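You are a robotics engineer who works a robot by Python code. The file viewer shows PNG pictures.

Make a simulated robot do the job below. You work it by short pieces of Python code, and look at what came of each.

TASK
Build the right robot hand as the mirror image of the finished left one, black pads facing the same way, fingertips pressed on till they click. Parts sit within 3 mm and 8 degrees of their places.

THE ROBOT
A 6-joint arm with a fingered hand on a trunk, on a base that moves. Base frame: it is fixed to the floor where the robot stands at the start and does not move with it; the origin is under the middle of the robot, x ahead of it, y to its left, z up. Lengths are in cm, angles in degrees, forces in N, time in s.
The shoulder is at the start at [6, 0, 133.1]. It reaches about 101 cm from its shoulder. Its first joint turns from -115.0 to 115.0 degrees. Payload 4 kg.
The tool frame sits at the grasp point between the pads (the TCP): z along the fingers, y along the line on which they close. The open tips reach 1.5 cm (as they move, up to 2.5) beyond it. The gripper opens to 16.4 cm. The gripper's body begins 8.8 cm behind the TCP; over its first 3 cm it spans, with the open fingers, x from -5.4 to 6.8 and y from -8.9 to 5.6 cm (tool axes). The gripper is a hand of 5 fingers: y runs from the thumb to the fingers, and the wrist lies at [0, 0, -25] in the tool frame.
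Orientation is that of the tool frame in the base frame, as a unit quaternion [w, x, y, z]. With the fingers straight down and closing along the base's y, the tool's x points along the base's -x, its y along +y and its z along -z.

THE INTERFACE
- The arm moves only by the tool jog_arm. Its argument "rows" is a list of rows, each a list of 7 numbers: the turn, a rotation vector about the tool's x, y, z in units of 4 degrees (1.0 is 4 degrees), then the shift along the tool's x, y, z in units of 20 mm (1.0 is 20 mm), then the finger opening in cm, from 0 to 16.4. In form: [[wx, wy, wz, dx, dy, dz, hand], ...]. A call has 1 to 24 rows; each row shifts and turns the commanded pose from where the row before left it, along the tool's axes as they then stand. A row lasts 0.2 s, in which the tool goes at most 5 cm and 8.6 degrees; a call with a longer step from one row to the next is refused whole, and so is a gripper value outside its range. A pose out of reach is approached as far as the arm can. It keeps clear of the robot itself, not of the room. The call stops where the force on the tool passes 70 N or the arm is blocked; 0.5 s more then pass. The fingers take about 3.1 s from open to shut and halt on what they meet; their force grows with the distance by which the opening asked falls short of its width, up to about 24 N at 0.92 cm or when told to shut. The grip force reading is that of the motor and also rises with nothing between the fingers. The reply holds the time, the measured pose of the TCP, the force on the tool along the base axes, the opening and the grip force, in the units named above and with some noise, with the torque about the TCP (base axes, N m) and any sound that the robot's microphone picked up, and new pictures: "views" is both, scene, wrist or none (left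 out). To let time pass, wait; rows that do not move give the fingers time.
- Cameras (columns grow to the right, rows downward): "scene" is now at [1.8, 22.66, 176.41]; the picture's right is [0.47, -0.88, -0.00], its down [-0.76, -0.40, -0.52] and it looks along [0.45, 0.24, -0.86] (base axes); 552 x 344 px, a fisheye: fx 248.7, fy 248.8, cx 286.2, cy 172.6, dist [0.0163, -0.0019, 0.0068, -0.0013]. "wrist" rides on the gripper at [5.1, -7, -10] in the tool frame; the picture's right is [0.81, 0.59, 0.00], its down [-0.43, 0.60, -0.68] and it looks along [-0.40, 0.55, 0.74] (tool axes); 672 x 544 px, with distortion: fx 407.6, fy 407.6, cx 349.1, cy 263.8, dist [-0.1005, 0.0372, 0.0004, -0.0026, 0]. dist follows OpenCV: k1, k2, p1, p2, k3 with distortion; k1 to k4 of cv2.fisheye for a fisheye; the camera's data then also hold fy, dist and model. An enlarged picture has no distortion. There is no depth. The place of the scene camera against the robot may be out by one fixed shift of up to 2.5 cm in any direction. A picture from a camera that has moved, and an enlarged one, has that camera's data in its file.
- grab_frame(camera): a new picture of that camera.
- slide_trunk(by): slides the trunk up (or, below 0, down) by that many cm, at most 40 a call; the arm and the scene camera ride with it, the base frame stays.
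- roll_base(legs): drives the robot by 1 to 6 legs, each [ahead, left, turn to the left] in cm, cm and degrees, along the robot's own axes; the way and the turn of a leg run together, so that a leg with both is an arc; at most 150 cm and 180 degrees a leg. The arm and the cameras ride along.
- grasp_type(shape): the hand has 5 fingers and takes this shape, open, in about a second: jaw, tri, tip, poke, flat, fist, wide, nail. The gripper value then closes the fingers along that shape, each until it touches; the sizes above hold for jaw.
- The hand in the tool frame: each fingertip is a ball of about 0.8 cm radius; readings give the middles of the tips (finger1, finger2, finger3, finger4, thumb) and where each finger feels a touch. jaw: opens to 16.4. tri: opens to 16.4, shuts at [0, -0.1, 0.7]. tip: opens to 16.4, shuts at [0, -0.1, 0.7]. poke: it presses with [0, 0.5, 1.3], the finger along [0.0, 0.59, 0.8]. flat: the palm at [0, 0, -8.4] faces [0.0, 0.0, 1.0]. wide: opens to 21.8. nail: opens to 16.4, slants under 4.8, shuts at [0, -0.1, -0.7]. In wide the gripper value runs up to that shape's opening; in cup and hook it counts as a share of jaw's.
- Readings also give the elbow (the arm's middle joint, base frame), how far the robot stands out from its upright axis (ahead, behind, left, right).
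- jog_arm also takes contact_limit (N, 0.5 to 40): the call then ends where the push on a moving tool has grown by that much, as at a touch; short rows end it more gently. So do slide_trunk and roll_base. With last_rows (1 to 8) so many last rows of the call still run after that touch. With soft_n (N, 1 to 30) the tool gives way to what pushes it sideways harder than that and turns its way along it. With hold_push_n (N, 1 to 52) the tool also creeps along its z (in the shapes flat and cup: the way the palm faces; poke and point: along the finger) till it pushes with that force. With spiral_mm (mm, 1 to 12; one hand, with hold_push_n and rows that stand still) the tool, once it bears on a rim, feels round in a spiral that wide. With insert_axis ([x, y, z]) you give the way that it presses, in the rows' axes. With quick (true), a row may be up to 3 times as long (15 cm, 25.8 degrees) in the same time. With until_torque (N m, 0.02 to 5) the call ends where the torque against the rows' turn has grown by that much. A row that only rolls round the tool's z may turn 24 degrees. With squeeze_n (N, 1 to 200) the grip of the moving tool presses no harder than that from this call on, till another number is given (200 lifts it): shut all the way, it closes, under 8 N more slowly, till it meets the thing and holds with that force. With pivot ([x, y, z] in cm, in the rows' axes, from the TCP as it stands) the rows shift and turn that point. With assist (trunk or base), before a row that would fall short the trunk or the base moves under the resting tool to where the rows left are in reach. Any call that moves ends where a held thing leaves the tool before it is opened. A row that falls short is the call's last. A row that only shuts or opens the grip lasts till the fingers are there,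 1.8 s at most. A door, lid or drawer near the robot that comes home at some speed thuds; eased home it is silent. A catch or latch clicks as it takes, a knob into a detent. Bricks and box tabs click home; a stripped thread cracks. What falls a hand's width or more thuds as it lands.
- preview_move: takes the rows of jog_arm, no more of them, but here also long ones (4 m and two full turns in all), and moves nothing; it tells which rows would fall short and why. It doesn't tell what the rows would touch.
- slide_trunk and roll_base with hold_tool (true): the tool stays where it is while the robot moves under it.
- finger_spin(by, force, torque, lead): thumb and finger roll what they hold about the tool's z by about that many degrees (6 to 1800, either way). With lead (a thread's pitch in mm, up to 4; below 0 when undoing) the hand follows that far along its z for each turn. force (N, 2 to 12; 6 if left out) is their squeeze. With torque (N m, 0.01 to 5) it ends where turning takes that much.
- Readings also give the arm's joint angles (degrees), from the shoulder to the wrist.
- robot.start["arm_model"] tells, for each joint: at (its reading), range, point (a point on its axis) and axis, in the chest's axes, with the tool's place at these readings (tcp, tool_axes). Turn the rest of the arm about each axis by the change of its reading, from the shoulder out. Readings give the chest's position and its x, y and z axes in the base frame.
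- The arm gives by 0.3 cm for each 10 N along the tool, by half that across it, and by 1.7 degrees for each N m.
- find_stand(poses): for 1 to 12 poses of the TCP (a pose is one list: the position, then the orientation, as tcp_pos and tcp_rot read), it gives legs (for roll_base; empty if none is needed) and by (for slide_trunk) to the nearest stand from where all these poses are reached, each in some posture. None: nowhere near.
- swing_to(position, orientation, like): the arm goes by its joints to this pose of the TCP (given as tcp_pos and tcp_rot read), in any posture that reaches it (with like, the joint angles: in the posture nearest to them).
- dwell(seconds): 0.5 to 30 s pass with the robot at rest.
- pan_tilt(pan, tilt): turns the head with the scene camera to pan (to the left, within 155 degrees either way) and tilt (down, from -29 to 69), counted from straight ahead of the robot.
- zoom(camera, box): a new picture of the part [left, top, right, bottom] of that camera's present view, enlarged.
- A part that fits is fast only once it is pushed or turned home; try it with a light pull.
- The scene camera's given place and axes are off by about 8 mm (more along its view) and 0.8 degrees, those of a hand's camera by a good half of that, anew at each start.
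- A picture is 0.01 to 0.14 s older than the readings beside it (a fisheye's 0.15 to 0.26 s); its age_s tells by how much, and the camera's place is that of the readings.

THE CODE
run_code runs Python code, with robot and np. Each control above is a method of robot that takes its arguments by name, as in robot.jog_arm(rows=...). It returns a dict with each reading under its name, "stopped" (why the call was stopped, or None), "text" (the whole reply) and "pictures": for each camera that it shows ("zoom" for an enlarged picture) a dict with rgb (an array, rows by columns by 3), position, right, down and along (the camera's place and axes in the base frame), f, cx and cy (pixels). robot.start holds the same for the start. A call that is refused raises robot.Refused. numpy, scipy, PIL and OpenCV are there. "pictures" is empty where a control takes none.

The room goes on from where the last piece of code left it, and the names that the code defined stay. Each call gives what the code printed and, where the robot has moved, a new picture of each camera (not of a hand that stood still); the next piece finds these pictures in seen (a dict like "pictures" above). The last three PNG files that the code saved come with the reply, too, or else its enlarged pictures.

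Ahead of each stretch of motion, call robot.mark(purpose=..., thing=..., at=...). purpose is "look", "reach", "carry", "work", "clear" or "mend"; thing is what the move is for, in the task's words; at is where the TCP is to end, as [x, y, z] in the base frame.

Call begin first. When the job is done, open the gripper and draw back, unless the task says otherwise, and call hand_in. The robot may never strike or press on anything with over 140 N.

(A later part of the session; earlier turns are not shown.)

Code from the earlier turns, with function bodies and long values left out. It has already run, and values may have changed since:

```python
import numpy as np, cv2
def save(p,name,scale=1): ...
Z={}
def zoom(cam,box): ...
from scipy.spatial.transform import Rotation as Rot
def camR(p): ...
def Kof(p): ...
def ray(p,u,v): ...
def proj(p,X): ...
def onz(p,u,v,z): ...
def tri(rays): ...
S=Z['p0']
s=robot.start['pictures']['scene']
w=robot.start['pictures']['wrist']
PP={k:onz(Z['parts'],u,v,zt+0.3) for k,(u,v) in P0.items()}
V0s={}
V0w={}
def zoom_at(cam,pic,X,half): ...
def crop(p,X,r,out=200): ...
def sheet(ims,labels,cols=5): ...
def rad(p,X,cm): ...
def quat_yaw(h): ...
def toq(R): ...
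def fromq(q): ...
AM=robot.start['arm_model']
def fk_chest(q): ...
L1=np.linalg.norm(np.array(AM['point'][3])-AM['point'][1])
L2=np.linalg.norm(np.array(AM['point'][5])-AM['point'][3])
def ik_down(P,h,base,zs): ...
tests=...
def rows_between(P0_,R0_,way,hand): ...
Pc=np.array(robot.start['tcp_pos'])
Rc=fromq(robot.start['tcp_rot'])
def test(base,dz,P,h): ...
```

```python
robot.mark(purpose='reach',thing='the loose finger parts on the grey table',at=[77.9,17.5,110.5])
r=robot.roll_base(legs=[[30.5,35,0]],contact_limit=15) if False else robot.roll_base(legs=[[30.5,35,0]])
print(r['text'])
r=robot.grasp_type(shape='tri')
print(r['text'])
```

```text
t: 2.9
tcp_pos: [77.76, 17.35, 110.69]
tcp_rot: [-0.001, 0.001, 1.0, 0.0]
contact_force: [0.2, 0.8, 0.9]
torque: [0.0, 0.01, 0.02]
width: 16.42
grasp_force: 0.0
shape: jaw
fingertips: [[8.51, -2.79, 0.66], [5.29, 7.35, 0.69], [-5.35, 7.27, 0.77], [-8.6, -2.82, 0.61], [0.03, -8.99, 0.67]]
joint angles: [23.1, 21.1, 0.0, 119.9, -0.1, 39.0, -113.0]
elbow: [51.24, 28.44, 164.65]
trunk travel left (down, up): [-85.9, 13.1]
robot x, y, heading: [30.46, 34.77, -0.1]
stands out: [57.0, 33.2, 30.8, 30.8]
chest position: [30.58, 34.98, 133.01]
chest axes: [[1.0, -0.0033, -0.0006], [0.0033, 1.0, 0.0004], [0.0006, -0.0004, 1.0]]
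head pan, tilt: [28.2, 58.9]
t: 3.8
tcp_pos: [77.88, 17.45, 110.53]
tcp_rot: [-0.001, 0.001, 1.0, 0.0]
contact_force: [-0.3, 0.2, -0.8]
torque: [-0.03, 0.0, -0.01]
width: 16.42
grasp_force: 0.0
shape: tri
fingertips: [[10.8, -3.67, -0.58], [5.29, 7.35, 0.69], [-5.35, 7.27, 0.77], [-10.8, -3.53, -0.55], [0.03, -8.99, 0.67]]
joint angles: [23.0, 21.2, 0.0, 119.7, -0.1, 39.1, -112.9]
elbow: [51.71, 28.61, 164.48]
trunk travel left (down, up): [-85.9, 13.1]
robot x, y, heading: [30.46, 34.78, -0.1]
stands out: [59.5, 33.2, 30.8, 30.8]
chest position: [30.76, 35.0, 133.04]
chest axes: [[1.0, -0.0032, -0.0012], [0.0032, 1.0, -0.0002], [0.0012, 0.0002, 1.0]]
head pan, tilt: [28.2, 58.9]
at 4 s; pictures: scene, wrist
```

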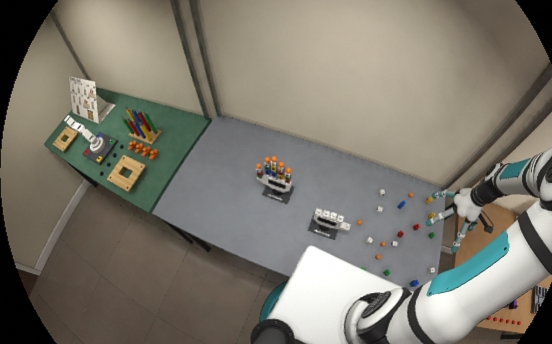

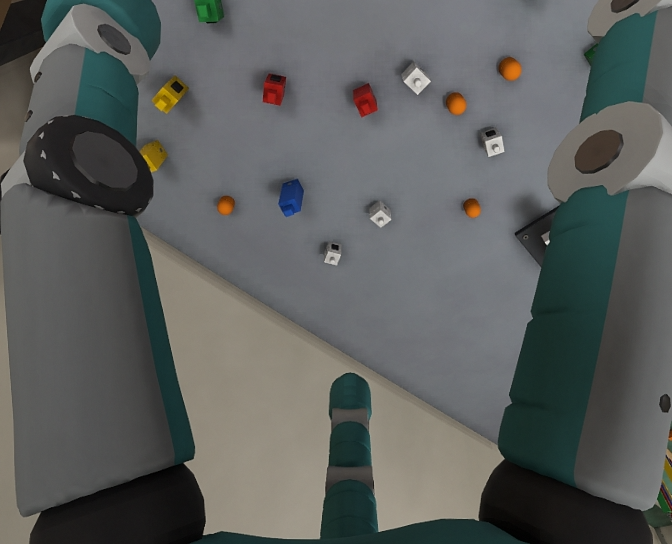

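```python
s1=seen['scene'];w1=seen['wrist']
for i in range(4):
    g=robot.grab_frame(camera='wrist'); p=g['pictures']['wrist']; print(p['position'],np.round(p['along'],4).tolist(),[k for k in g if k not in('pictures',)])
print(g['text'])
V1s={};V1w={}
for k,X in PP.items():
    Xc=X+[0,0,1.5]
    u,v=proj(w1,Xc)[0]
    V1s[k]=zoom_at('scene',s1,Xc,30)
    if 0<u<672 and 0<v<544 and (Xc-w1['position'])@w1['along']>0: V1w[k]=zoom_at('wrist',w1,Xc,56)
print([ (k,V1w[k]['position']) for k in list(V1w)[:3]])
Z['p1']=zoom_at('scene',s1,[70,58,86],30);Z['s1']=zoom_at('scene',s1,[76,86,90],30)
save(np.hstack([Z['s1']['rgb'],Z['p1']['rgb']]),'a.png',1.4)
ks=list(V1w)
save(sheet([crop(V1w[k],PP[k]+[0,0,1.5],rad(V1w[k],PP[k],4.5),300) for k in ks],ks),'b.png')
```

```text
[ 72.69  10.29 120.5 ] [0.3968, 0.5464, -0.7375] ['stopped', 'text', 'taken']
[ 72.69  10.29 120.5 ] [0.3968, 0.5464, -0.7375] ['stopped', 'text', 'taken']
[ 72.69  10.29 120.5 ] [0.3968, 0.5464, -0.7375] ['stopped', 'text', 'taken']
[ 72.69  10.29 120.5 ] [0.3968, 0.5464, -0.7375] ['stopped', 'text', 'taken']
taken
[('w1', array([ 72.69,  10.29, 120.5 ])), ('w2', array([ 72.69,  10.29, 120.5 ])), ('w3', array([ 72.69,  10.29, 120.5 ]))]
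at 4 s; pictures: a.png, b.png
```

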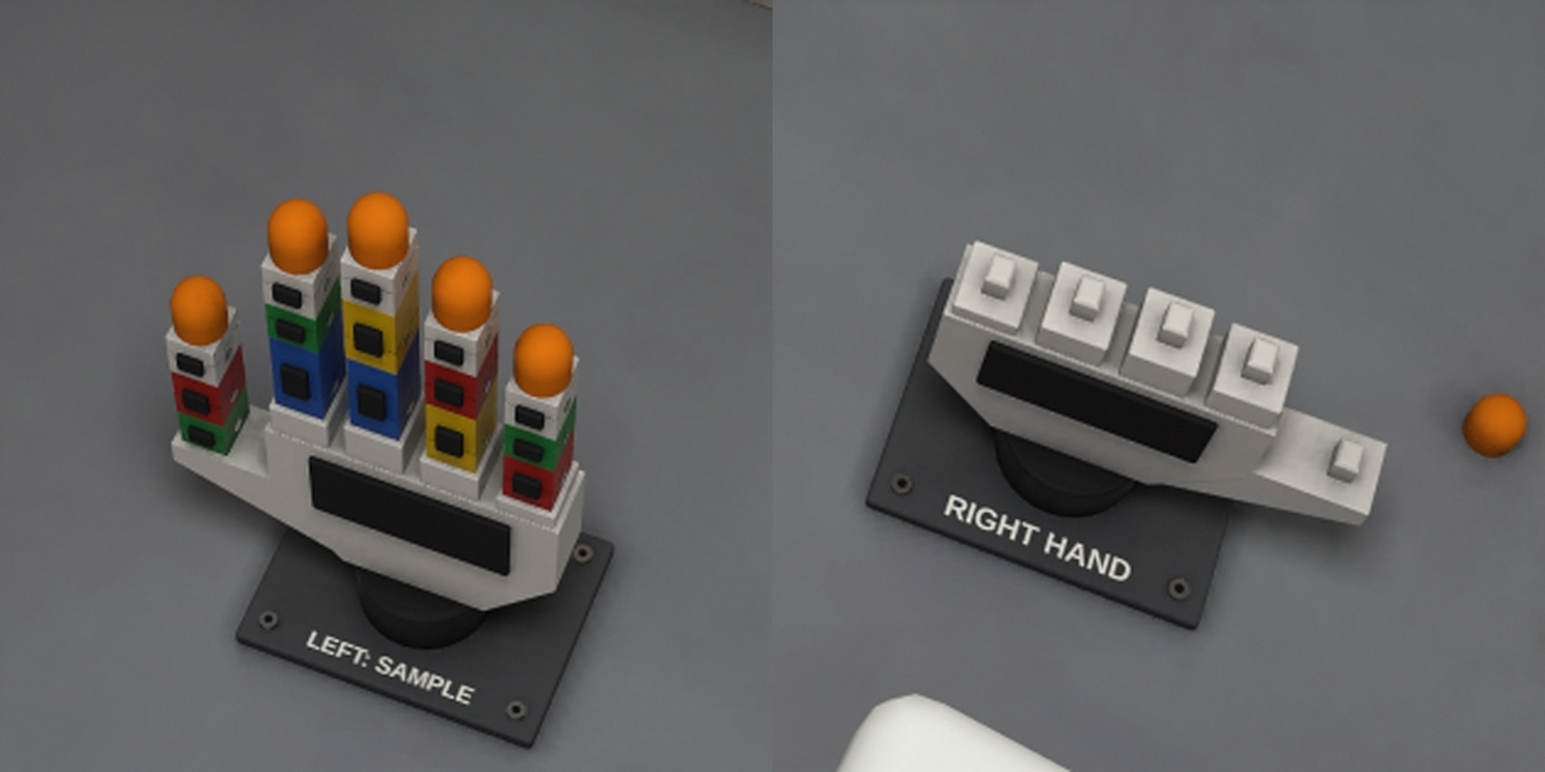

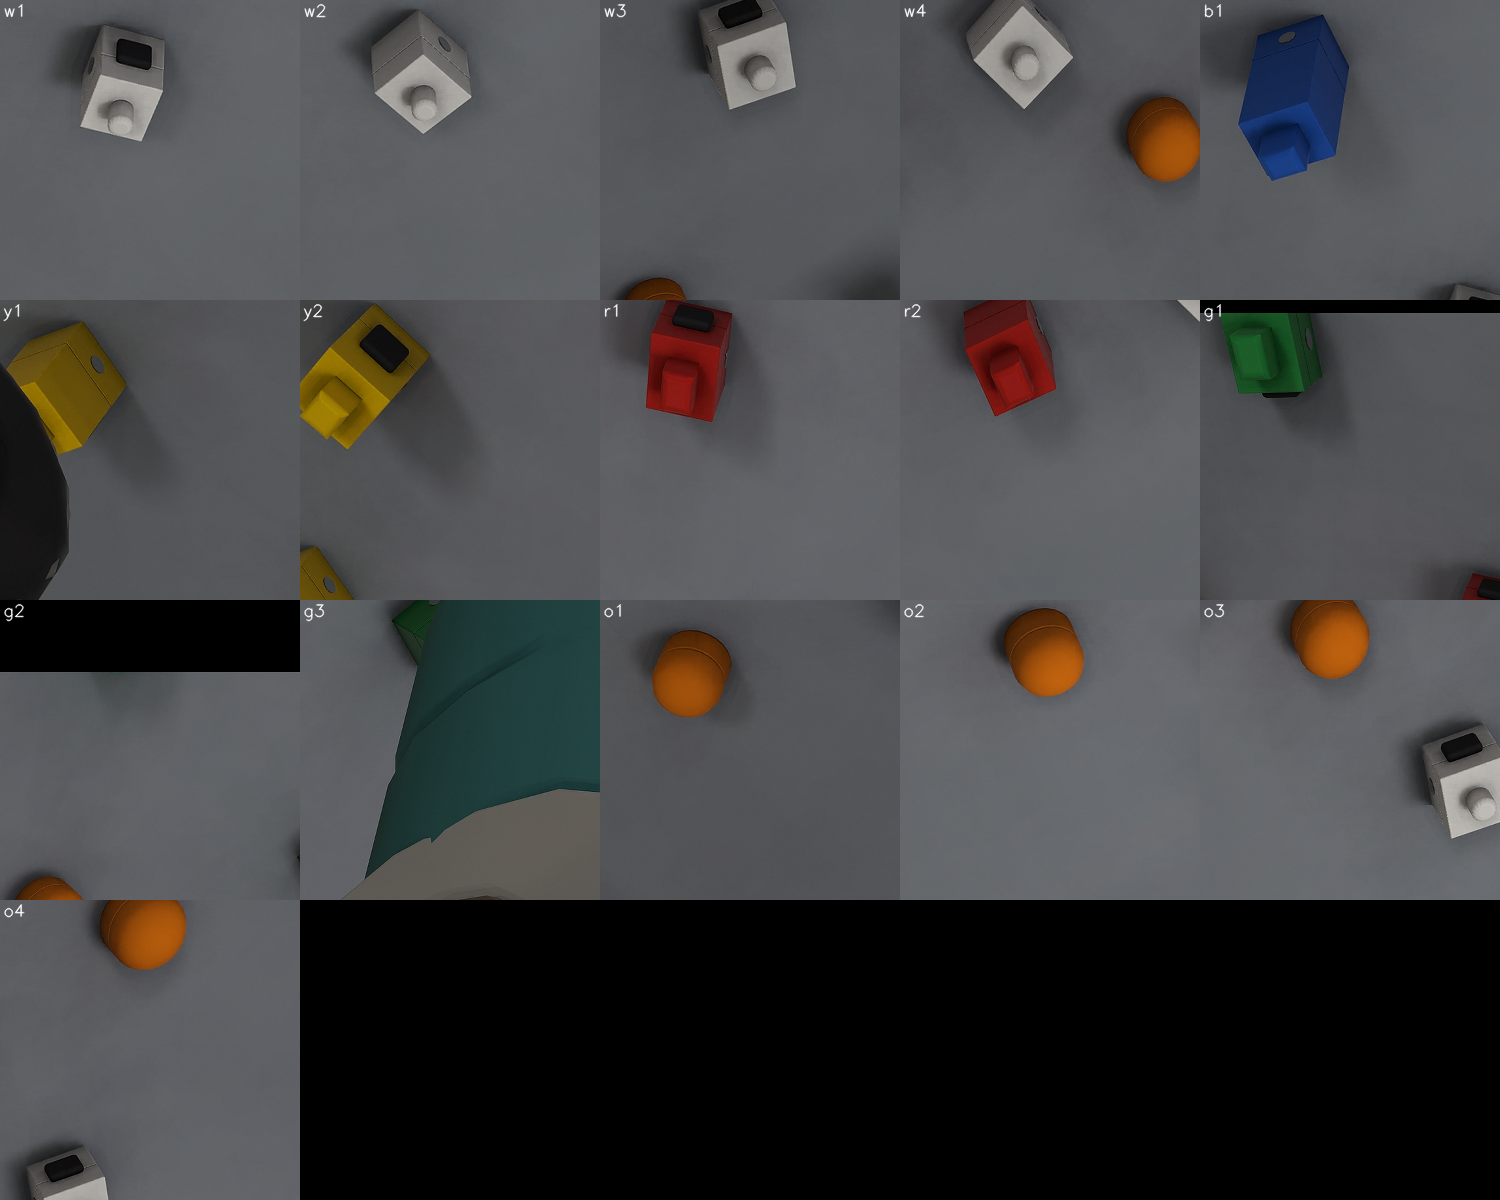

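```python
def cmask(rgb,c):
    hsv=cv2.cvtColor(rgb,cv2.COLOR_RGB2HSV).astype(int);H,S_,V=hsv[...,0],hsv[...,1],hsv[...,2]
    if c=='o': m=(H>=6)&(H<=19)&(S_>150)&(V>35)
    elif c=='r': m=((H<=5)|(H>=172))&(S_>130)&(V>25)
    elif c=='y': m=(H>=20)&(H<=32)&(S_>150)&(V>35)
    elif c=='g': m=(H>=55)&(H<=78)&(S_>120)&(V>20)
    elif c=='b': m=(H>=103)&(H<=120)&(S_>140)&(V>25)
    elif c=='w': m=(S_<40)&(V>135)
    return m
def blob(p,c,near):
    m=cmask(p['rgb'],c).astype(np.uint8)
    m=cv2.morphologyEx(m,cv2.MORPH_CLOSE,np.ones((5,5),np.uint8))
    n,lab,st,ce=cv2.connectedComponentsWithStats(m)
    best=None
    for i in range(1,n):
        if st[i,4]<200: continue
        d=np.linalg.norm(ce[i]-near)
        if best is None or d<best[0]: best=(d,i)
    if best is None: return None
    mm=(lab==best[1]).astype(np.uint8)
    hull=cv2.convexHull(cv2.findNonZero(mm));M=cv2.moments(hull)
    return np.array([M['m10']/M['m00'],M['m01']/M['m00']])
obs={}
for k in PP:
    obs[k]={}
    for vn,V in (('s0',V0s),('w0',V0w),('s1',V1s),('w1',V1w)):
        if k not in V: continue
        if vn=='w1' and k in('g2','g3','y1','g1'): continue
        if vn=='w0' and k in('w2','y1','y2'): continue
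        if vn=='s1' and k in('r3','o5','g2','y1','y2','b2'): continue
        p=V[k]; g=PP[k]+[0,0,1.5]
        if vn=='w1': g=g+[0,0,-2.5]
        b=blob(p,k[0],proj(p,g)[0])
        if b is not None: obs[k][vn]=ray(p,*b)
    o=obs[k]
    a=tri([o['w0'],o['w1']]) if 'w0' in o and 'w1' in o else None
    b=tri([o['s0'],o['s1']]) if 's0' in o and 's1' in o else None
    print(k,'wrist',a,'scene',b)
```

```text
w1 wrist (array([94.87, 37.67, 81.03]), [0.3, 0.3]) scene (array([95.37, 41.37, 79.97]), [0.16, 0.16])
w2 wrist None scene (array([86.73, 39.88, 79.94]), [0.17, 0.17])
w3 wrist (array([71.22, 35.7 , 80.51]), [0.38, 0.38]) scene (array([71.45, 39.28, 79.85]), [0.13, 0.13])
w4 wrist (array([74.67, 24.81, 80.53]), [0.34, 0.34]) scene (array([74.76, 28.38, 79.58]), [0.15, 0.15])
w5 wrist None scene (array([70.78,  7.27, 79.  ]), [0.17, 0.17])
b1 wrist (array([92.9 , 27.4 , 81.22]), [0.28, 0.28]) scene (array([93.25, 30.95, 79.97]), [0.16, 0.16])
b2 wrist None scene None
y1 wrist None scene None
y2 wrist None scene None
r1 wrist (array([86.4 , 17.33, 80.22]), [0.29, 0.29]) scene (array([86.63, 20.81, 78.76]), [0.16, 0.16])
r2 wrist (array([79.88, 23.56, 80.09]), [0.34, 0.34]) scene (array([79.95, 27.16, 79.04]), [0.17, 0.17])
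r3 wrist None scene None
g1 wrist None scene (array([86.38, 11.76, 78.06]), [0.18, 0.18])
g2 wrist None scene None
g3 wrist None scene (array([59.48, 37.25, 77.87]), [0.18, 0.18])
o1 wrist (array([100.81,  24.12,  79.62]), [0.24, 0.24]) scene (array([101.29,  27.6 ,  78.25]), [0.19, 0.19])
o2 wrist (array([76.88, 42.64, 79.18]), [0.37, 0.37]) scene (array([77.16, 46.22, 78.64]), [0.14, 0.14])
o3 wrist (array([72.59, 29.65, 79.11]), [0.36, 0.36]) scene (array([72.7 , 33.26, 78.35]), [0.14, 0.14])
o4 wrist (array([66.52, 29.63, 79.03]), [0.36, 0.36]) scene (array([66.63, 33.27, 78.33]), [0.13, 0.13])
o5 wrist None scene None
at 4 s; pictures: none, as the robot has not moved
```

```python
from scipy.optimize import least_squares
from scipy.ndimage import map_coordinates, gaussian_filter
import time
CAL={'w':np.zeros(6),'s':np.zeros(6)}   # shift (cm, camera axes) and turn (deg, camera axes)
def campose(p,kind,cal=None):
    c=CAL[kind] if cal is None else cal
    if '_R' not in p: p['_R']=camR(p)
    R=p['_R']; return np.array(p['position'],float)+R@c[:3], R@Rot.from_rotvec(np.radians(c[3:])).as_matrix()
def pj(p,o,R,X):
    c=(X-o)@R
    x=c[:,0]/c[:,2];y=c[:,1]/c[:,2]
    m=p.get('model')
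    if m=='radial':
        k1,k2,p1,p2,k3=p['dist'];r2=x*x+y*y;f=1+k1*r2+k2*r2*r2+k3*r2**3
        x,y=x*f+2*p1*x*y+p2*(r2+2*x*x),y*f+p1*(r2+2*y*y)+2*p2*x*y
    elif m=='fisheye':
        r=np.hypot(x,y);th=np.arctan(r);d=p['dist'];td=th*(1+d[0]*th**2+d[1]*th**4+d[2]*th**6+d[3]*th**8);x=x*td/r;y=y*td/r
    return np.stack([x*p['f']+p['cx'],y*p.get('fy',p['f'])+p['cy']],1)
def cproj(p,kind,X):
    o,R=campose(p,kind);return pj(p,o,R,np.atleast_2d(np.array(X,float)))
VS={'s0':V0s,'w0':V0w,'s1':V1s,'w1':V1w}
cobs=[]
for k in PP:
    for vn,(o,d) in obs[k].items():
        p=VS[vn][k]; cobs.append((k,vn,p,proj(p,o+d*50)[0]))
ks=list(PP)
def res(x):
    cal={'w':x[:6],'s':x[6:12]};X=x[12:].reshape(-1,3);out=[]
    for k,vn,p,uv in cobs:
        o,R=campose(p,vn[0],cal[vn[0]]);Xi=X[ks.index(k)]
        e=(pj(p,o,R,Xi[None])[0]-uv)/p['f']*np.linalg.norm(Xi-o)
        out+=list(e/(0.3 if k[0]=='w' else 0.1))
    out+=list(x[:3]/0.3)+list(x[3:6]/0.4)+list(x[6:9]/1.6)+list(x[9:12]/0.7)
    out+=list((X[:,2]-79)/20)
    return np.array(out)
x0=np.r_[np.zeros(12),np.array([PP[k]+[-1,-3,2.5] for k in ks]).ravel()]
sol=least_squares(res,x0,loss='soft_l1')
print(sol.x[:12],np.std(sol.fun))
CAL['w']=sol.x[:6].copy();CAL['s']=sol.x[6:12].copy()
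C3=dict(zip(ks,sol.x[12:].reshape(-1,3)))
for k in ks: print(k,C3[k])
```

```text
[ 0.03  0.01  0.04  0.46 -0.38  0.72  1.88  0.05 -1.14 -0.71  0.68 -0.3 ] 0.6243761793926872
w1 [95.64 37.57 79.95]
w2 [86.93 36.08 80.  ]
w3 [71.52 35.49 80.06]
w4 [74.81 24.55 80.03]
w5 [70.64  3.44 80.1 ]
b1 [93.42 27.11 80.26]
b2 [61.96 10.54 80.35]
y1 [103.35  13.68  79.  ]
y2 [95.06 10.78 79.82]
r1 [86.62 16.94 79.43]
r2 [80.07 23.28 79.44]
r3 [54.7  22.9  79.51]
g1 [86.24  7.93 79.06]
g2 [61.97 23.57 79.1 ]
g3 [58.8  33.46 79.18]
o1 [101.47  23.71  78.54]
o2 [77.32 42.44 78.6 ]
o3 [72.79 29.41 78.64]
o4 [66.68 29.43 78.66]
o5 [54.72 13.66 78.65]
at 4 s; pictures: none, as the robot has not moved
```

```python
DIM={'W':2.0,'D':2.0,'w':2.1,'g':2.2,'r':2.9,'y':3.6,'b':4.3,'px':0.9,'py':0.9,'ph':1.1,'oR':0.95,'oH':2.4,'wr':0.33,'wh':0.9}
def boxedges(lo,hi,skip=()):
    # list of (A,B,n1,n2)
    E=[];lo=np.array(lo,float);hi=np.array(hi,float)
    for ax in range(3):
        a,b=[i for i in range(3) if i!=ax]
        for sa in(0,1):
            for sb in(0,1):
                A=np.zeros(3);A[a]=hi[a] if sa else lo[a];A[b]=hi[b] if sb else lo[b];B=A.copy();A[ax]=lo[ax];B[ax]=hi[ax]
                n1=np.zeros(3);n1[a]=2*sa-1;n2=np.zeros(3);n2[b]=2*sb-1
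                if 'top' in skip and ax!=2 and A[2]==hi[2]: continue
                if 'bot' in skip and ax!=2 and A[2]==lo[2]: continue
                E.append((A,B,n1,n2))
    return E
def hitbox(o,X,lo,hi,eps=0.03):
    d=X-o;L=np.linalg.norm(d,axis=1,keepdims=True);d=d/L
    with np.errstate(divide='ignore',invalid='ignore'):
        t1=(np.array(lo)-o)/d;t2=(np.array(hi)-o)/d
    tn=np.nanmax(np.minimum(t1,t2),1);tf=np.nanmin(np.maximum(t1,t2),1)
    return (tf>tn+1e-3)&(tn<L[:,0]-eps)&(tf>0)
def block_samples(c,D,oc,n=9,peg=False):
    # points, tangents, visible (local frame; +x = pad side); oc = camera in the local frame
    h=D[c];lo=[-D['D']/2,-D['W']/2,0];hi=[D['D']/2,D['W']/2,h]
    E=boxedges(lo,hi);t=np.linspace(0.12,0.88,n)[:,None]
    P=[];T=[];Vv=[]
    for A,B,n1,n2 in E:
        X=A+(B-A)*t;P.append(X);T.append(np.tile((B-A)/np.linalg.norm(B-A),(n,1)))
        v=oc-X;v/=np.linalg.norm(v,axis=1,keepdims=True);a=v@n1;b=v@n2
        vis=(np.maximum(a,b)>0.10)
        # an edge with a face seen at a grazing angle is ambiguous
        vis&=~((np.abs(a)<0.06)|(np.abs(b)<0.06))
        Vv.append(vis)
    P=np.vstack(P);T=np.vstack(T);Vv=np.concatenate(Vv)
    if c=='w': pr=D['wr']+0.06;plo=[-pr,-pr,h];phi=[pr,pr,h+D['wh']+0.05]
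    else: plo=[-D['px']/2-.06,-D['py']/2-.06,h];phi=[D['px']/2+.06,D['py']/2+.06,h+D['ph']+.05]
    Vv&=~hitbox(oc,P,plo,phi)
    Vv&=~hitbox(oc,P,[D['D']/2+0.001,-0.66,h*0.2],[D['D']/2+0.25,0.66,h*0.8])
    return P,T,Vv
def tip_samples(D,oc,n=30):
    r=D['oR'];zc=D['oH']-r;C=np.array([0,0,zc])
    v=oc-C;L=np.linalg.norm(v);v/=L
    e1=np.cross([0,0,1.],v);e1/=np.linalg.norm(e1);e2=np.cross(v,e1)
    a=np.linspace(0.15,np.pi-0.15,n)[:,None]
    rr=r*np.sqrt(1-(r/L)**2);P1=C+v*r*r/L+rr*(np.cos(a)*e1+np.sin(a)*e2);T1=-np.sin(a)*e1+np.cos(a)*e2
    az=np.arctan2(oc[1],oc[0]);da=np.arccos(min(1,r/np.hypot(oc[0],oc[1])))
    zz=np.linspace(0.1,0.9,8)[:,None]*zc
    P2=np.vstack([np.array([r*np.cos(az+sg*da),r*np.sin(az+sg*da),0])+zz*[0,0,1] for sg in(1,-1)]);T2=np.tile([0,0,1.],(16,1))
    b=az+np.linspace(-0.85,0.85,20)*da
    P3=np.stack([r*np.cos(b),r*np.sin(b),0*b],1);T3=np.stack([-np.sin(b),np.cos(b),0*b],1)
    P=np.vstack([P1,P2,P3]);return P,np.vstack([T1,T2,T3]),np.ones(len(P),bool)
def samples(c,D,oc,n=9): return tip_samples(D,oc) if c=='o' else block_samples(c,D,oc,n)
def prep(p,sig=1.0):
    key='_g%.1f'%sig
    if key not in p: p[key]=cv2.GaussianBlur(np.sqrt(p['rgb'].astype(np.float32)/255+0.01),(0,0),sig)
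    return p[key]
def search(p,uv,nrm,rng,sig=1.0,thr=0.004):
    G=prep(p,sig);st=0.5;ss=np.arange(-rng-1,rng+1.01,st)
    tan=np.stack([-nrm[:,1],nrm[:,0]],1);prof=0
    for k in(-3,-1.5,0,1.5,3):
        Q=(uv+tan*k)[:,None,:]+ss[None,:,None]*nrm[:,None,:]
        prof=prof+cv2.remap(G,Q[...,0].astype(np.float32),Q[...,1].astype(np.float32),cv2.INTER_LINEAR,borderMode=cv2.BORDER_REPLICATE)/5
    g=np.linalg.norm(prof[:,2:]-prof[:,:-2],axis=2);sm=ss[1:-1]
    pk=np.zeros_like(g,bool);pk[:,1:-1]=(g[:,1:-1]>=g[:,:-2])&(g[:,1:-1]>g[:,2:])
    sc=np.where(pk,g*np.exp(-0.5*(sm/(0.8*rng))**2),0);i=sc.argmax(1);ii=np.clip(i,1,len(sm)-2);a=np.arange(len(uv))
    den=g[a,ii-1]-2*g[a,ii]+g[a,ii+1];off=np.where(np.abs(den)>1e-9,0.5*(g[a,ii-1]-g[a,ii+1])/np.where(den==0,1,den),0)
    d=sm[ii]+np.clip(off,-1,1)*st;H,W_=G.shape[:2]
    ok=(sc[a,i]>0)&(g[a,ii]>thr)&(uv[:,0]>4)&(uv[:,0]<W_-5)&(uv[:,1]>4)&(uv[:,1]<H-5)
    return uv+nrm*d[:,None],ok,g[a,ii]
def Rz(a): 
    a=np.radians(a);c,s_=np.cos(a),np.sin(a);return np.array([[c,-s_,0],[s_,c,0],[0,0,1.]])
def projmodel(p,o,R,c,D,pos,Ro,n=9):
    oc=Ro.T@(o-pos);P,T,Vv=samples(c,D,oc,n);X=P@Ro.T+pos
    uv=pj(p,o,R,X);t=pj(p,o,R,X+0.01*T@Ro.T)-uv;tl=np.linalg.norm(t,axis=1,keepdims=True);t/=tl+1e-12
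    return uv,np.stack([-t[:,1],t[:,0]],1),Vv
ZT=77.5
views={k:[(vn,VS[vn][k]) for vn in obs[k]] for k in ks}
views['y1'].append(('w0',V0w['y1']));views['y2'].append(('w0',V0w['y2']))
POSE={}
for k in ks:
    c=k[0];pos=np.r_[C3[k][:2],ZT]
    if c=='o': POSE[k]=np.r_[pos[:2],0];continue
    best=[]
    for yaw in range(0,90,5):
        sc=0
        for vn,p in views[k]:
            o,R=campose(p,vn[0]);uv,nr,Vv=projmodel(p,o,R,c,DIM,pos,Rz(yaw))
            # gradient direction agreement in the part's neighbourhood
            G=prep(p,1.5);gx=cv2.Sobel(G,cv2.CV_32F,1,0);gy=cv2.Sobel(G,cv2.CV_32F,0,1)
            bs=0
            for du in range(-12,13,2):
                for dv in range(-12,13,2):
                    q=np.clip(np.round(uv[Vv]+[du,dv]).astype(int),0,[G.shape[1]-1,G.shape[0]-1])
                    bs=max(bs,np.sqrt(np.linalg.norm(gx[q[:,1],q[:,0]]*nr[Vv,:1]+gy[q[:,1],q[:,0]]*nr[Vv,1:],axis=1)).mean())
            sc+=bs
        best.append((sc,yaw))
    POSE[k]=np.r_[pos[:2],max(best)[1]]
def overlay(p,kind,c,pos,Ro,r=2.6,out=220,cal=None):
    o,R=campose(p,kind,cal);uv,nr,Vv=projmodel(p,o,R,c,DIM,pos,Ro,15)
    cen=pos+Ro@[0,0,(DIM['oH'] if c=='o' else DIM[c]+0.6)/2];u,v=pj(p,o,R,cen[None])[0];rr=r*p['f']/((cen-o)@R[:,2])
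    sc=out/(2*rr);M=np.array([[sc,0,out/2-u*sc],[0,sc,out/2-v*sc]])
    im=cv2.warpAffine(p['rgb'],M,(out,out),flags=cv2.INTER_CUBIC);im=(255*(im/255.)**0.7).astype(np.uint8)
    for q in uv[Vv]*sc+M[:,2]: cv2.circle(im,(int(q[0]*16),int(q[1]*16)),12,(255,0,255),-1,cv2.LINE_AA,4)
    if c!='o':
        a=pj(p,o,R,np.array([pos+Ro@[DIM['D']/2,0,DIM[c]],pos+Ro@[DIM['D']/2+0.7,0,DIM[c]]]))*sc+M[:,2]
        cv2.line(im,tuple(int(x) for x in a[0]),tuple(int(x) for x in a[1]),(0,255,255),1,cv2.LINE_AA)
    return im
def show(vn,name,out=220):
    kk=[k for k in ks if any(v==vn for v,_ in views[k])]
    save(sheet([overlay(VS[vn][k],vn[0],k[0],np.r_[POSE[k][:2],ZT],Rz(POSE[k][2]),out=out,r=3) for k in kk],kk),name)
print(POSE);show('w0','a.png');show('w1','b.png')
```

```text
{'w1': array([95.64, 37.57, 45.  ]), 'w2': array([86.93, 36.08,  5.  ]), 'w3': array([71.52, 35.49, 75.  ]), 'w4': array([74.81, 24.55, 10.  ]), 'w5': array([70.64,  3.44, 20.  ]), 'b1': array([93.42, 27.11, 70.  ]), 'b2': array([61.96, 10.54, 55.  ]), 'y1': array([103.35,  13.68,  70.  ]), 'y2': array([95.06, 10.78,  5.  ]), 'r1': array([86.62, 16.94, 40.  ]), 'r2': array([80.07, 23.28, 80.  ]), 'r3': array([54.7, 22.9,  5. ]), 'g1': array([86.24,  7.93, 55.  ]), 'g2': array([61.97, 23.57, 65.  ]), 'g3': array([58.8 , 33.46,  5.  ]), 'o1': array([101.47,  23.71,   0.  ]), 'o2': array([77.32, 42.44,  0.  ]), 'o3': array([72.79, 29.41,  0.  ]), 'o4': array([66.68, 29.43,  0.  ]), 'o5': array([54.72, 13.66,  0.  ])}
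at 4 s; pictures: a.png, b.png
```

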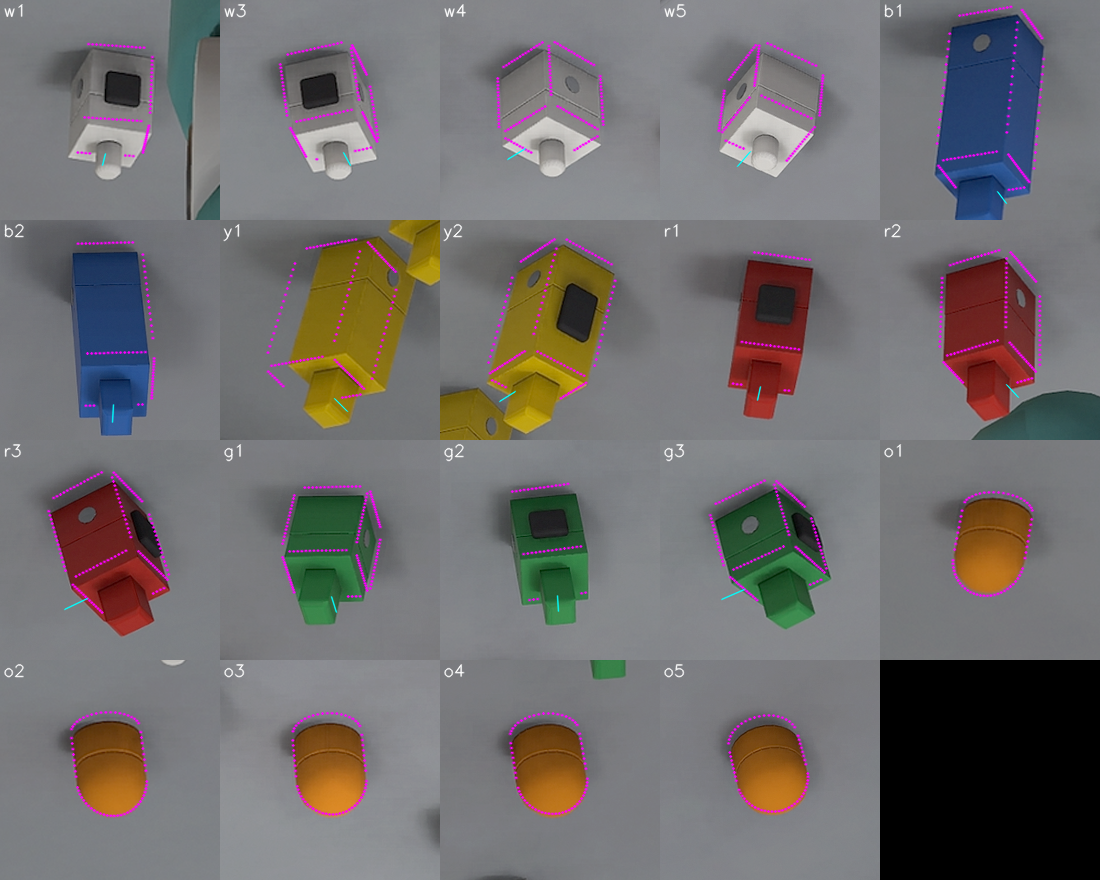

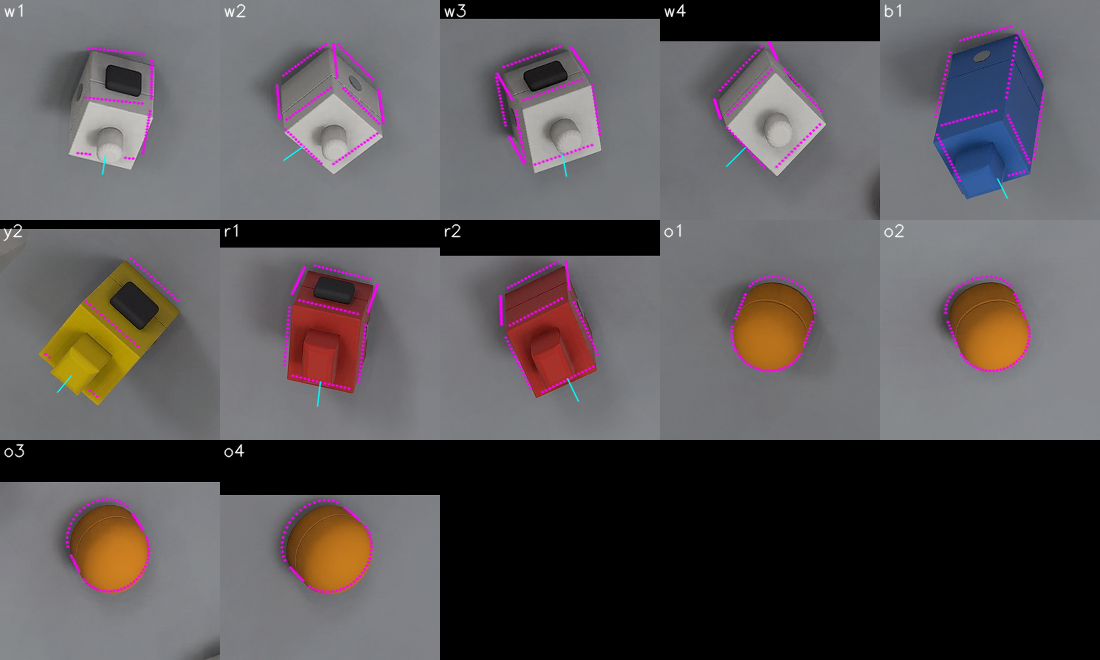

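```python
for k,a in dict(w1=225,w2=95,w3=255,w4=100,w5=20,b1=340,b2=55,y1=90,y2=185,r1=220,r2=80,r3=185,g1=55,g2=245,g3=185).items(): POSE[k][2]=a
POSE['y1'][:2]=[102.4,13.7];ZT=77.8
DK=['W','D','w','g','r','y','b','oR','oH']
from scipy.sparse import lil_matrix
def global_fit(rng,sig):
    global ZT
    M=[]
    for k in ks:
        for vn,p in views[k]:
            o,R=campose(p,vn[0]);uv,nr,Vv=projmodel(p,o,R,k[0],DIM,np.r_[POSE[k][:2],ZT],Rz(POSE[k][2]))
            sc=p['f']/np.linalg.norm(o-np.r_[POSE[k][:2],ZT]) # px per cm
            q,ok,g=search(p,uv,nr,max(2.5,rng*sc),sig);ok&=Vv
            M.append((k,vn,p,q,nr,ok))
    def res(x):
        cal={'w':x[:6],'s':x[6:12]};z=x[12];D=dict(DIM);D.update(zip(DK,x[13:22]));PO=x[22:].reshape(-1,3);out=[]
        for k,vn,p,q,nr,ok in M:
            o,R=campose(p,vn[0],cal[vn[0]]);a=PO[ks.index(k)]
            uv,_,_=projmodel(p,o,R,k[0],D,np.r_[a[:2],z],Rz(a[2]))
            out.append(((uv-q)*nr).sum(1)[ok]/1.5)
        out.append(np.r_[x[:3]/0.3,x[3:6]/0.4,x[6:9]/1.6,x[9:12]/0.7]*3)
        return np.concatenate(out)
    x0=np.r_[CAL['w'],CAL['s'],ZT,[DIM[d] for d in DK],np.array([POSE[k] for k in ks]).ravel()]
    n=sum(m[5].sum() for m in M)+12;J=lil_matrix((n,len(x0)),dtype=int);J[:,:22]=1;i=0
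    for m in M:
        j=22+3*ks.index(m[0]);J[i:i+m[5].sum(),j:j+3]=1;i+=m[5].sum()
    from scipy.optimize._numdiff import approx_derivative,group_columns
    gr=group_columns(J)
    x=x0.copy()
    for it in range(2):
        f=res(x);Jm=approx_derivative(res,x,method='2-point',abs_step=1e-4,f0=f,sparsity=(J,gr)).toarray()
        wgt=1/(1+(f/max(1,rng*8))**2);wgt[-12:]=1
        x=x-np.linalg.solve(Jm.T@(Jm*wgt[:,None])+1e-6*np.eye(len(x)),Jm.T@(wgt*f))
    CAL['w']=x[:6].copy();CAL['s']=x[6:12].copy();ZT=x[12];DIM.update(zip(DK,x[13:22]))
    for k,a in zip(ks,x[22:].reshape(-1,3)): POSE[k]=a.copy()
    print(rng,np.median(np.abs(res(x)))*1.5,x[:13],x[13:22])
t0=time.time()
for rng in (0.35,0.25,0.15,0.1): global_fit(rng,1.3)
print(time.time()-t0)
for k in ks: print(k,POSE[k])
show('w0','a.png');show('w1','b.png');show('s0','c.png')
```

```text
0.35 0.47259588540330244 [ 0.06  0.03  0.03  0.35 -0.53  0.57  1.99  0.45 -1.04 -0.48  0.68 -0.45 77.93] [1.8  1.99 2.17 2.09 2.78 3.56 4.37 0.94 2.13]
0.25 0.36727479306106714 [ 0.05  0.03  0.03  0.34 -0.54  0.57  2.02  0.55 -1.01 -0.44  0.68 -0.47 77.94] [1.78 1.99 2.16 2.09 2.76 3.56 4.36 0.94 2.13]
0.15 0.3283218708291461 [ 0.05  0.03  0.03  0.35 -0.54  0.56  2.    0.57 -0.98 -0.43  0.69 -0.48 77.93] [1.78 1.98 2.16 2.08 2.77 3.56 4.37 0.94 2.13]
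0.1 0.3096359338386255 [ 0.05  0.03  0.03  0.35 -0.54  0.56  1.98  0.55 -0.98 -0.44  0.7  -0.47 77.92] [1.78 1.98 2.17 2.09 2.77 3.56 4.37 0.94 2.13]
22.59715175628662
w1 [ 95.76  37.54 214.14]
w2 [87.08 36.05 98.09]
w3 [ 71.69  35.45 254.93]
w4 [ 74.99  24.55 102.89]
w5 [70.89  3.51 18.29]
b1 [ 93.6   27.13 342.43]
b2 [62.17 10.51 55.06]
y1 [102.75  13.79  71.88]
y2 [ 95.25  10.81 183.21]
r1 [ 86.82  16.97 220.76]
r2 [80.25 23.3  77.82]
r3 [ 54.89  22.89 183.44]
g1 [86.46  7.96 54.06]
g2 [ 62.13  23.49 241.89]
g3 [ 58.89  33.42 189.33]
o1 [101.62  23.72   0.  ]
o2 [77.45 42.37 -0.01]
o3 [72.97 29.4   0.  ]
o4 [66.87 29.42 -0.01]
o5 [54.89 13.64 -0.  ]
at 4 s; pictures: a.png, b.png, c.png
```

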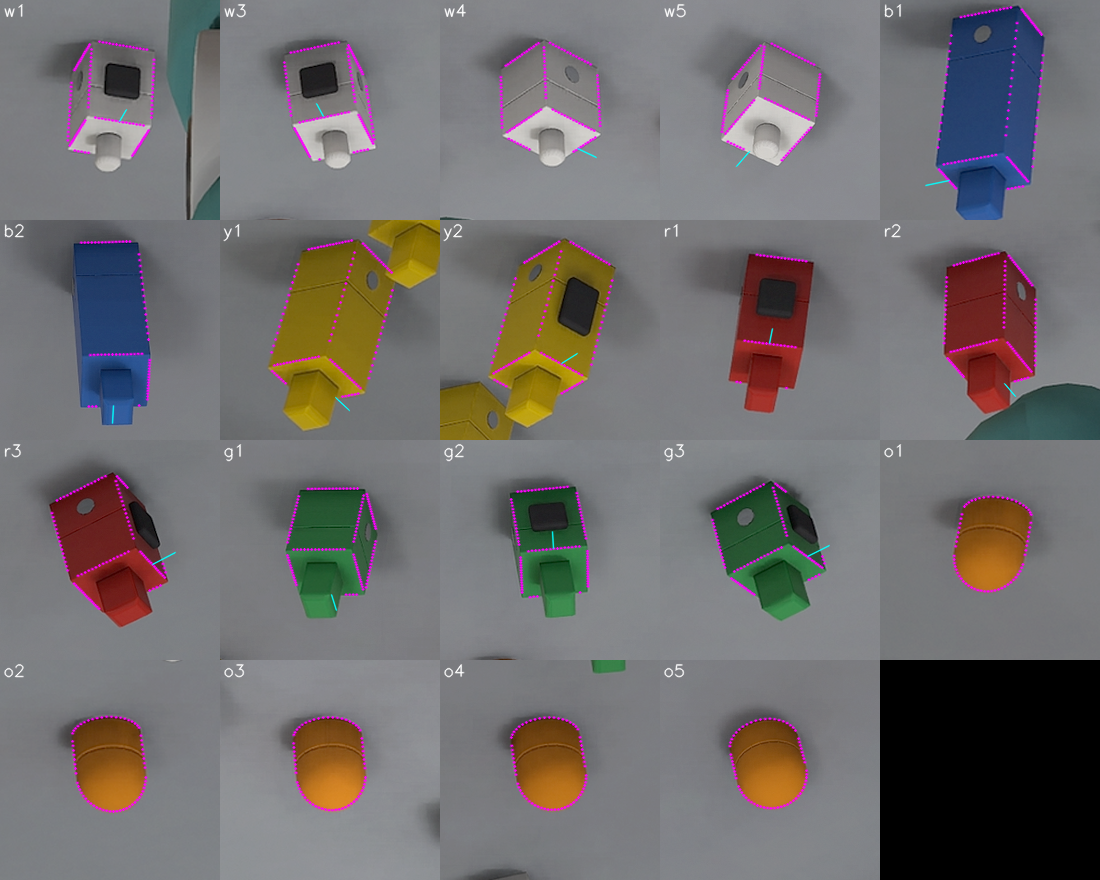

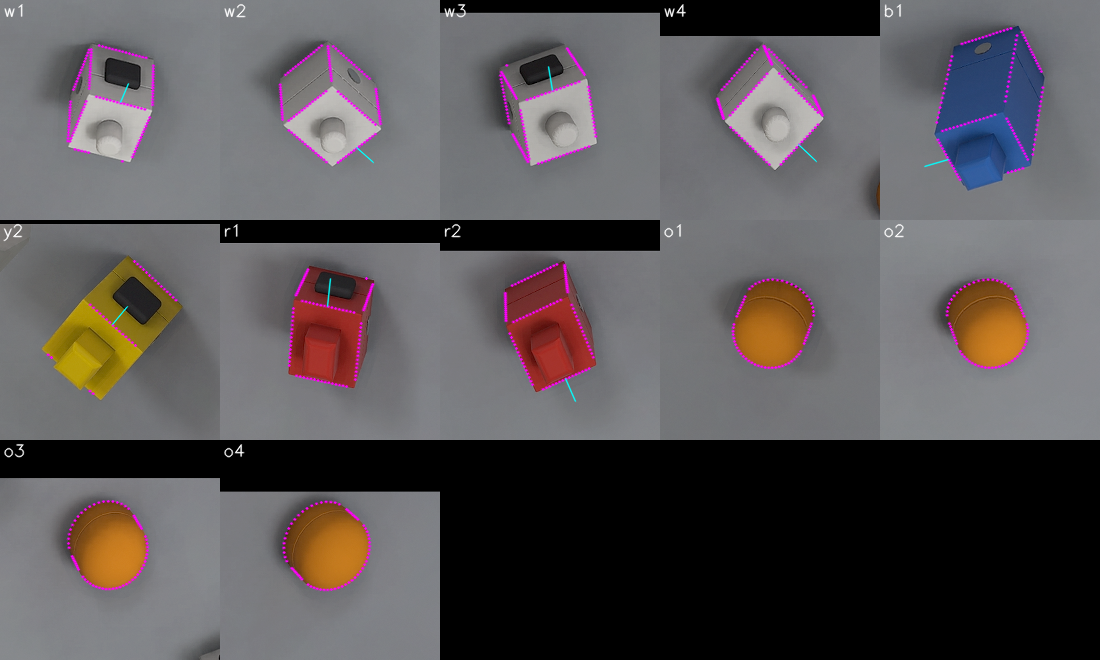

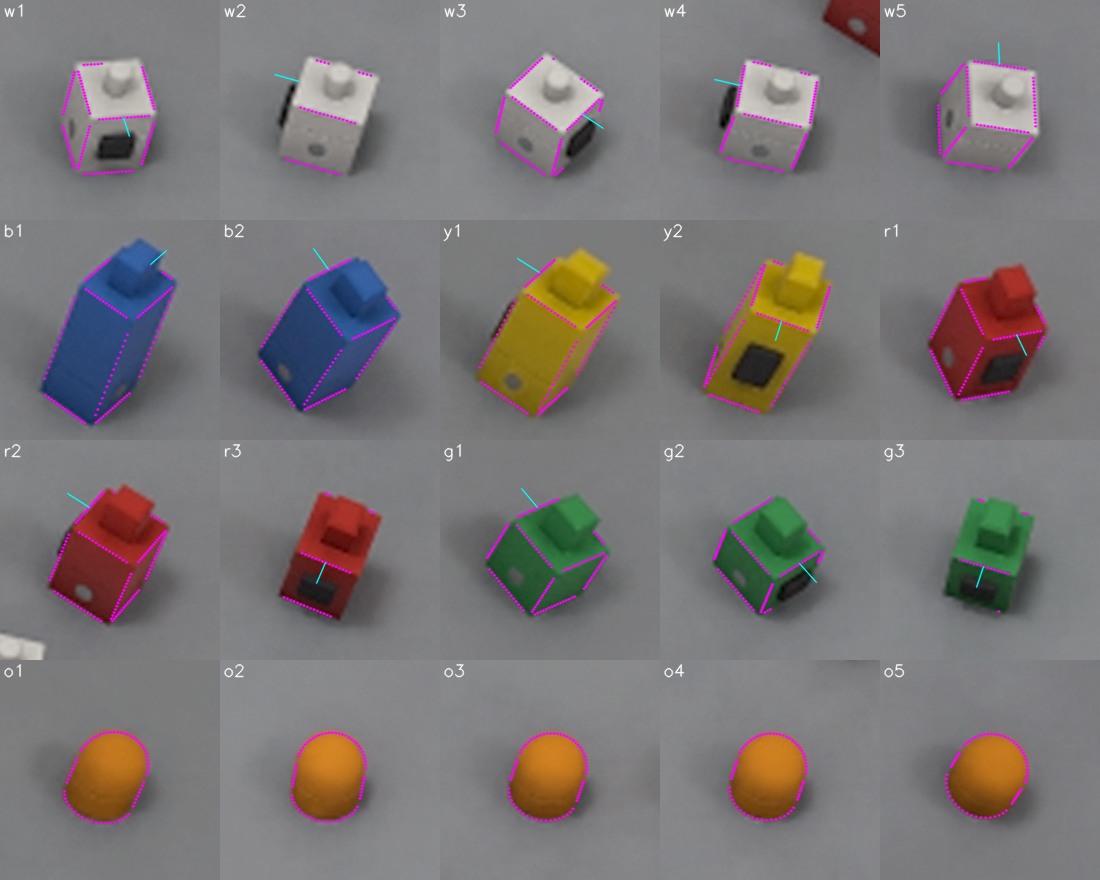

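```python
def cray(p,kind,u,v):
    o,d=ray(p,u,v);o2,R2=campose(p,kind);return o2,R2@(camR(p).T@d)
A1={'L':[(976,242),(1038,265),(1018,325),(953,303)],'R':[(1062,262),(1126,286),(1107,348),(1041,325)],'M':[(1150,288),(1215,311),(1195,375),(1127,352)],'I':[(1232,324),(1298,346),(1278,412),(1212,387)],'T':[(1285,408),(1386,443),(1366,514),(1257,470)]}
A0={'L':[(326,311),(385,333),(357,385),(294,362)],'R':[(407,317),(470,337),(444,392),(378,369)],'M':[(492,335),(556,356),(529,412),(464,390)],'I':[(577,372),(642,392),(616,449),(549,427)],'T':[(643,505),(757,540),(731,598),(613,559)]}
for k in A1:
    Xs=[tri([cray(Z['p1'],'s',a[0]/1.4-552,a[1]/1.4),cray(Z['p0'],'s',b[0]/1.8,b[1]/1.8)])[0] for a,b in zip(A1[k],A0[k])]
    print(k,np.mean(Xs,0),[x for x in Xs])
Wp=Z['pw']
for k,(a,b,c) in {'thumbpeg':((711,530),(392,400),(1350,452)),'indexpeg':((598,380),(517,647),(1265,350)),'midpeg':((512,344),(577,692),(1178,315)),'ringpeg':((425,326),(626,706),(1090,289))}.items():
    print(k,tri([cray(S,'s',a[0]/1.8,a[1]/1.8),cray(Wp,'w',b[0]/1.5,b[1]/1.5),cray(Z['p1'],'s',c[0]/1.4-552,c[1]/1.4)]))
# sample: tips
for k,(a,b) in {'T':((265,358),(198,303)),'I':((342,213),(297,228)),'M':((415,184),(378,221)),'R':((510,265),(462,285)),'L':((603,350),(543,351))}.items():
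    print('sample',k,tri([cray(Z['s0'],'s',a[0]/1.8,a[1]/1.8),cray(Z['s1'],'s',b[0]/1.4,b[1]/1.4)]))
```

```text
L [69.11 59.61 90.09] [array([70.12, 60.74, 90.13]), array([70.32, 58.69, 90.07]), array([68.17, 58.45, 89.97]), array([67.82, 60.54, 90.18])]
R [69.37 56.81 91.06] [array([70.38, 57.99, 91.08]), array([70.56, 55.89, 91.15]), array([68.45, 55.62, 90.91]), array([68.09, 57.74, 91.12])]
M [69.74 54.05 91.34] [array([70.7 , 55.2 , 91.47]), array([70.97, 53.11, 91.42]), array([68.79, 52.88, 91.2 ]), array([68.5 , 55.  , 91.27])]
I [70.1  51.29 90.84] [array([71.05, 52.45, 90.96]), array([71.36, 50.36, 90.92]), array([69.14, 50.11, 90.71]), array([68.87, 52.24, 90.79])]
T [70.37 47.96 85.88] [array([71.12, 49.78, 86.29]), array([71.99, 46.29, 85.61]), array([69.46, 46.01, 85.64]), array([68.92, 49.76, 85.97])]
thumbpeg (array([70.66, 47.35, 86.76]), [0.09, 0.08, 0.02])
indexpeg (array([70.2 , 51.31, 91.99]), [0.06, 0.11, 0.06])
midpeg (array([69.86, 54.11, 92.37]), [0.1, 0.1, 0.01])
ringpeg (array([69.54, 56.88, 91.99]), [0.09, 0.07, 0.02])
sample T (array([73.76, 88.33, 94.23]), [0.02, 0.02])
sample I (array([ 74.2 ,  84.31, 101.11]), [0.02, 0.02])
sample M (array([ 74.57,  81.56, 102.99]), [0.0, 0.0])
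sample R (array([ 74.98,  78.81, 100.83]), [0.03, 0.03])
sample L (array([75.38, 76.06, 98.46]), [0.06, 0.06])
at 4 s; pictures: none, as the robot has not moved
```

```python
DIM.update(W=1.8,D=2.0,w=2.2,g=2.1,r=2.8,y=3.6,b=4.4,oR=0.95,oH=2.15,px=1.0,py=0.8,ph=1.1)
PH=6.8
U=np.array([np.cos(np.radians(PH)),np.sin(np.radians(PH)),0]);Vd=np.array([-U[1],U[0],0])
PC=np.array([69.62,55.46,0])
FV={'L':4.2,'R':1.4,'M':-1.4,'I':-4.2,'T':-8.2};FZ={'L':90.1,'R':91.05,'M':91.35,'I':90.85,'T':85.7}
GZ={'g':1.25,'w':1.3,'r':1.6,'y':2.0,'b':2.4,'o':1.0}
def hand_pts(width,zt_=1.25):
    r=width/2+0.8;out=[]
    t=np.linspace(0,1,14)[:,None]
    for ang,rt,z in((-90,r,zt_),(54,r,zt_),(126,r,zt_),(-18.3,11.36,-0.57),(198.3,11.36,-0.57)):
        e=np.array([np.cos(np.radians(ang)),np.sin(np.radians(ang)),0])
        A=e*rt+[0,0,z];B=e*3.8+[0,0,-9.5];out.append(np.c_[A+(B-A)*t,0.85+0.35*t])
    return np.vstack(out)
def dbox(X,cen,yaw,half,z0,z1):
    L=(X-np.r_[cen[:2],0])@Rz(yaw)
    d=np.stack([np.abs(L[:,0])-half[0],np.abs(L[:,1])-half[1],np.maximum(z0-L[:,2],L[:,2]-z1)],1)
    return np.linalg.norm(np.maximum(d,0),axis=1)+np.minimum(d.max(1),0)
STACK={f:[] for f in FV}
def top_of(f): return FZ[f]+sum(DIM['oH'] if c=='o' else DIM[c] for c in STACK[f])
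def obstacles(left,skip=None):
    O=[]
    for k in left:
        if k==skip: continue
        h=DIM['oH'] if k[0]=='o' else DIM[k[0]]+1.1
        O.append((k,POSE[k][:2],POSE[k][2],(1.1,0.95),ZT,ZT+h))
    O.append(('palm',PC,PH,(1.45,5.5),ZT+3,89.8));O.append(('shelf',PC-7.4*Vd,PH,(1.25,2.0),ZT+3,85.7));O.append(('plate',PC,PH,(4.7,6.2),ZT,ZT+0.7));O.append(('wrist',PC,PH,(2.5,2.5),ZT,ZT+4))
    for f in FV:
        if 'f'+f==skip: continue
        O.append(('f'+f,PC+FV[f]*Vd,PH,(1.15,1.0),85,top_of(f)+(0 if STACK[f][-1:]==['o'] else 1.1)))
    O.append(('sample',np.array([74.6,82.2]),PH+1,(1.5,7.6),ZT,104))
    return O
def clearance(P,R,width,left,skip=None):
    H=hand_pts(width);X=H[:,:3]@R.T+P
    return min((float((dbox(X,c,y,hf,z0,z1)-H[:,3]).min()),n) for n,c,y,hf,z0,z1 in obstacles(left,skip))
LEFT=list(ks)
for k in ks:
    P=np.r_[POSE[k][:2],ZT+GZ[k[0]]+1.25]
    if k[0]=='o': print(k,[(h,round(clearance(P,quat_yaw(h),4.2,LEFT,k)[0],1)) for h in range(-60,61,15)])
    else: print(k,round(POSE[k][2]-180),clearance(P,quat_yaw(POSE[k][2]-180),4.2,LEFT,k),clearance(P,quat_yaw(POSE[k][2]),4.2,LEFT,k))
```

```text
w1 34 (1.8816162308186564, 'o1') (3.8848249070799117, 'w2')
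w2 -82 (1.1276626647136738, 'w1') (1.9005313404219089, 'w1')
w3 75 (-0.25720964158421555, 'g3') (1.4488895076617756, 'o3')
w4 -77 (0.1684535764978501, 'o3') (1.0767845013051816, 'o3')
w5 -162 (6.105334437299571, 'b2') (0.5840302022399598, 'b2')
b1 162 (2.5056952648278816, 'w1') (-0.5300000000000068, 'r1')
b2 -125 (1.5196149749558407, 'r3') (0.8699606156311982, 'w5')
y1 -108 (2.969449663953557, 'y2') (1.6359876441028527, 'y2')
y2 3 (2.8894502977969703, 'y1') (2.1654205941930917, 'o1')
r1 41 (0.4185961087360778, 'w4') (-1.1341204282408524, 'y2')
r2 -102 (1.041981750842862, 'o3') (0.6748848031518013, 'r1')
r3 3 (1.502755224116203, 'o5') (-0.6300000000000153, 'g3')
g1 -126 (3.7766968769564837, 'y2') (3.484035364991259, 'r1')
g2 62 (1.193477973173543, 'r3') (1.1238054418968906, 'w4')
g3 9 (0.2426301465189119, 'r3') (-0.17343593416992542, 'g2')
o1 [(-60, 3.1), (-45, 2.7), (-30, 3.3), (-15, 1.6), (0, 1.2), (15, -0.4), (30, -0.9), (45, -1.2), (60, -0.1)]
o2 [(-60, 2.8), (-45, 2.1), (-30, 0.3), (-15, 0.1), (0, 0.6), (15, -0.9), (30, -2.0), (45, -1.1), (60, 0.7)]
o3 [(-60, 0.6), (-45, -0.9), (-30, 0.1), (-15, 0.4), (0, 0.8), (15, 1.2), (30, 1.6), (45, 1.1), (60, -0.3)]
o4 [(-60, 0.5), (-45, 0.0), (-30, 0.9), (-15, 1.0), (0, 1.8), (15, 1.3), (30, 1.1), (45, -0.4), (60, 0.8)]
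o5 [(-60, -0.9), (-45, 0.2), (-30, 0.2), (-15, -0.6), (0, 1.2), (15, 2.6), (30, 2.9), (45, 3.4), (60, 1.6)]
at 4 s; pictures: none, as the robot has not moved
```

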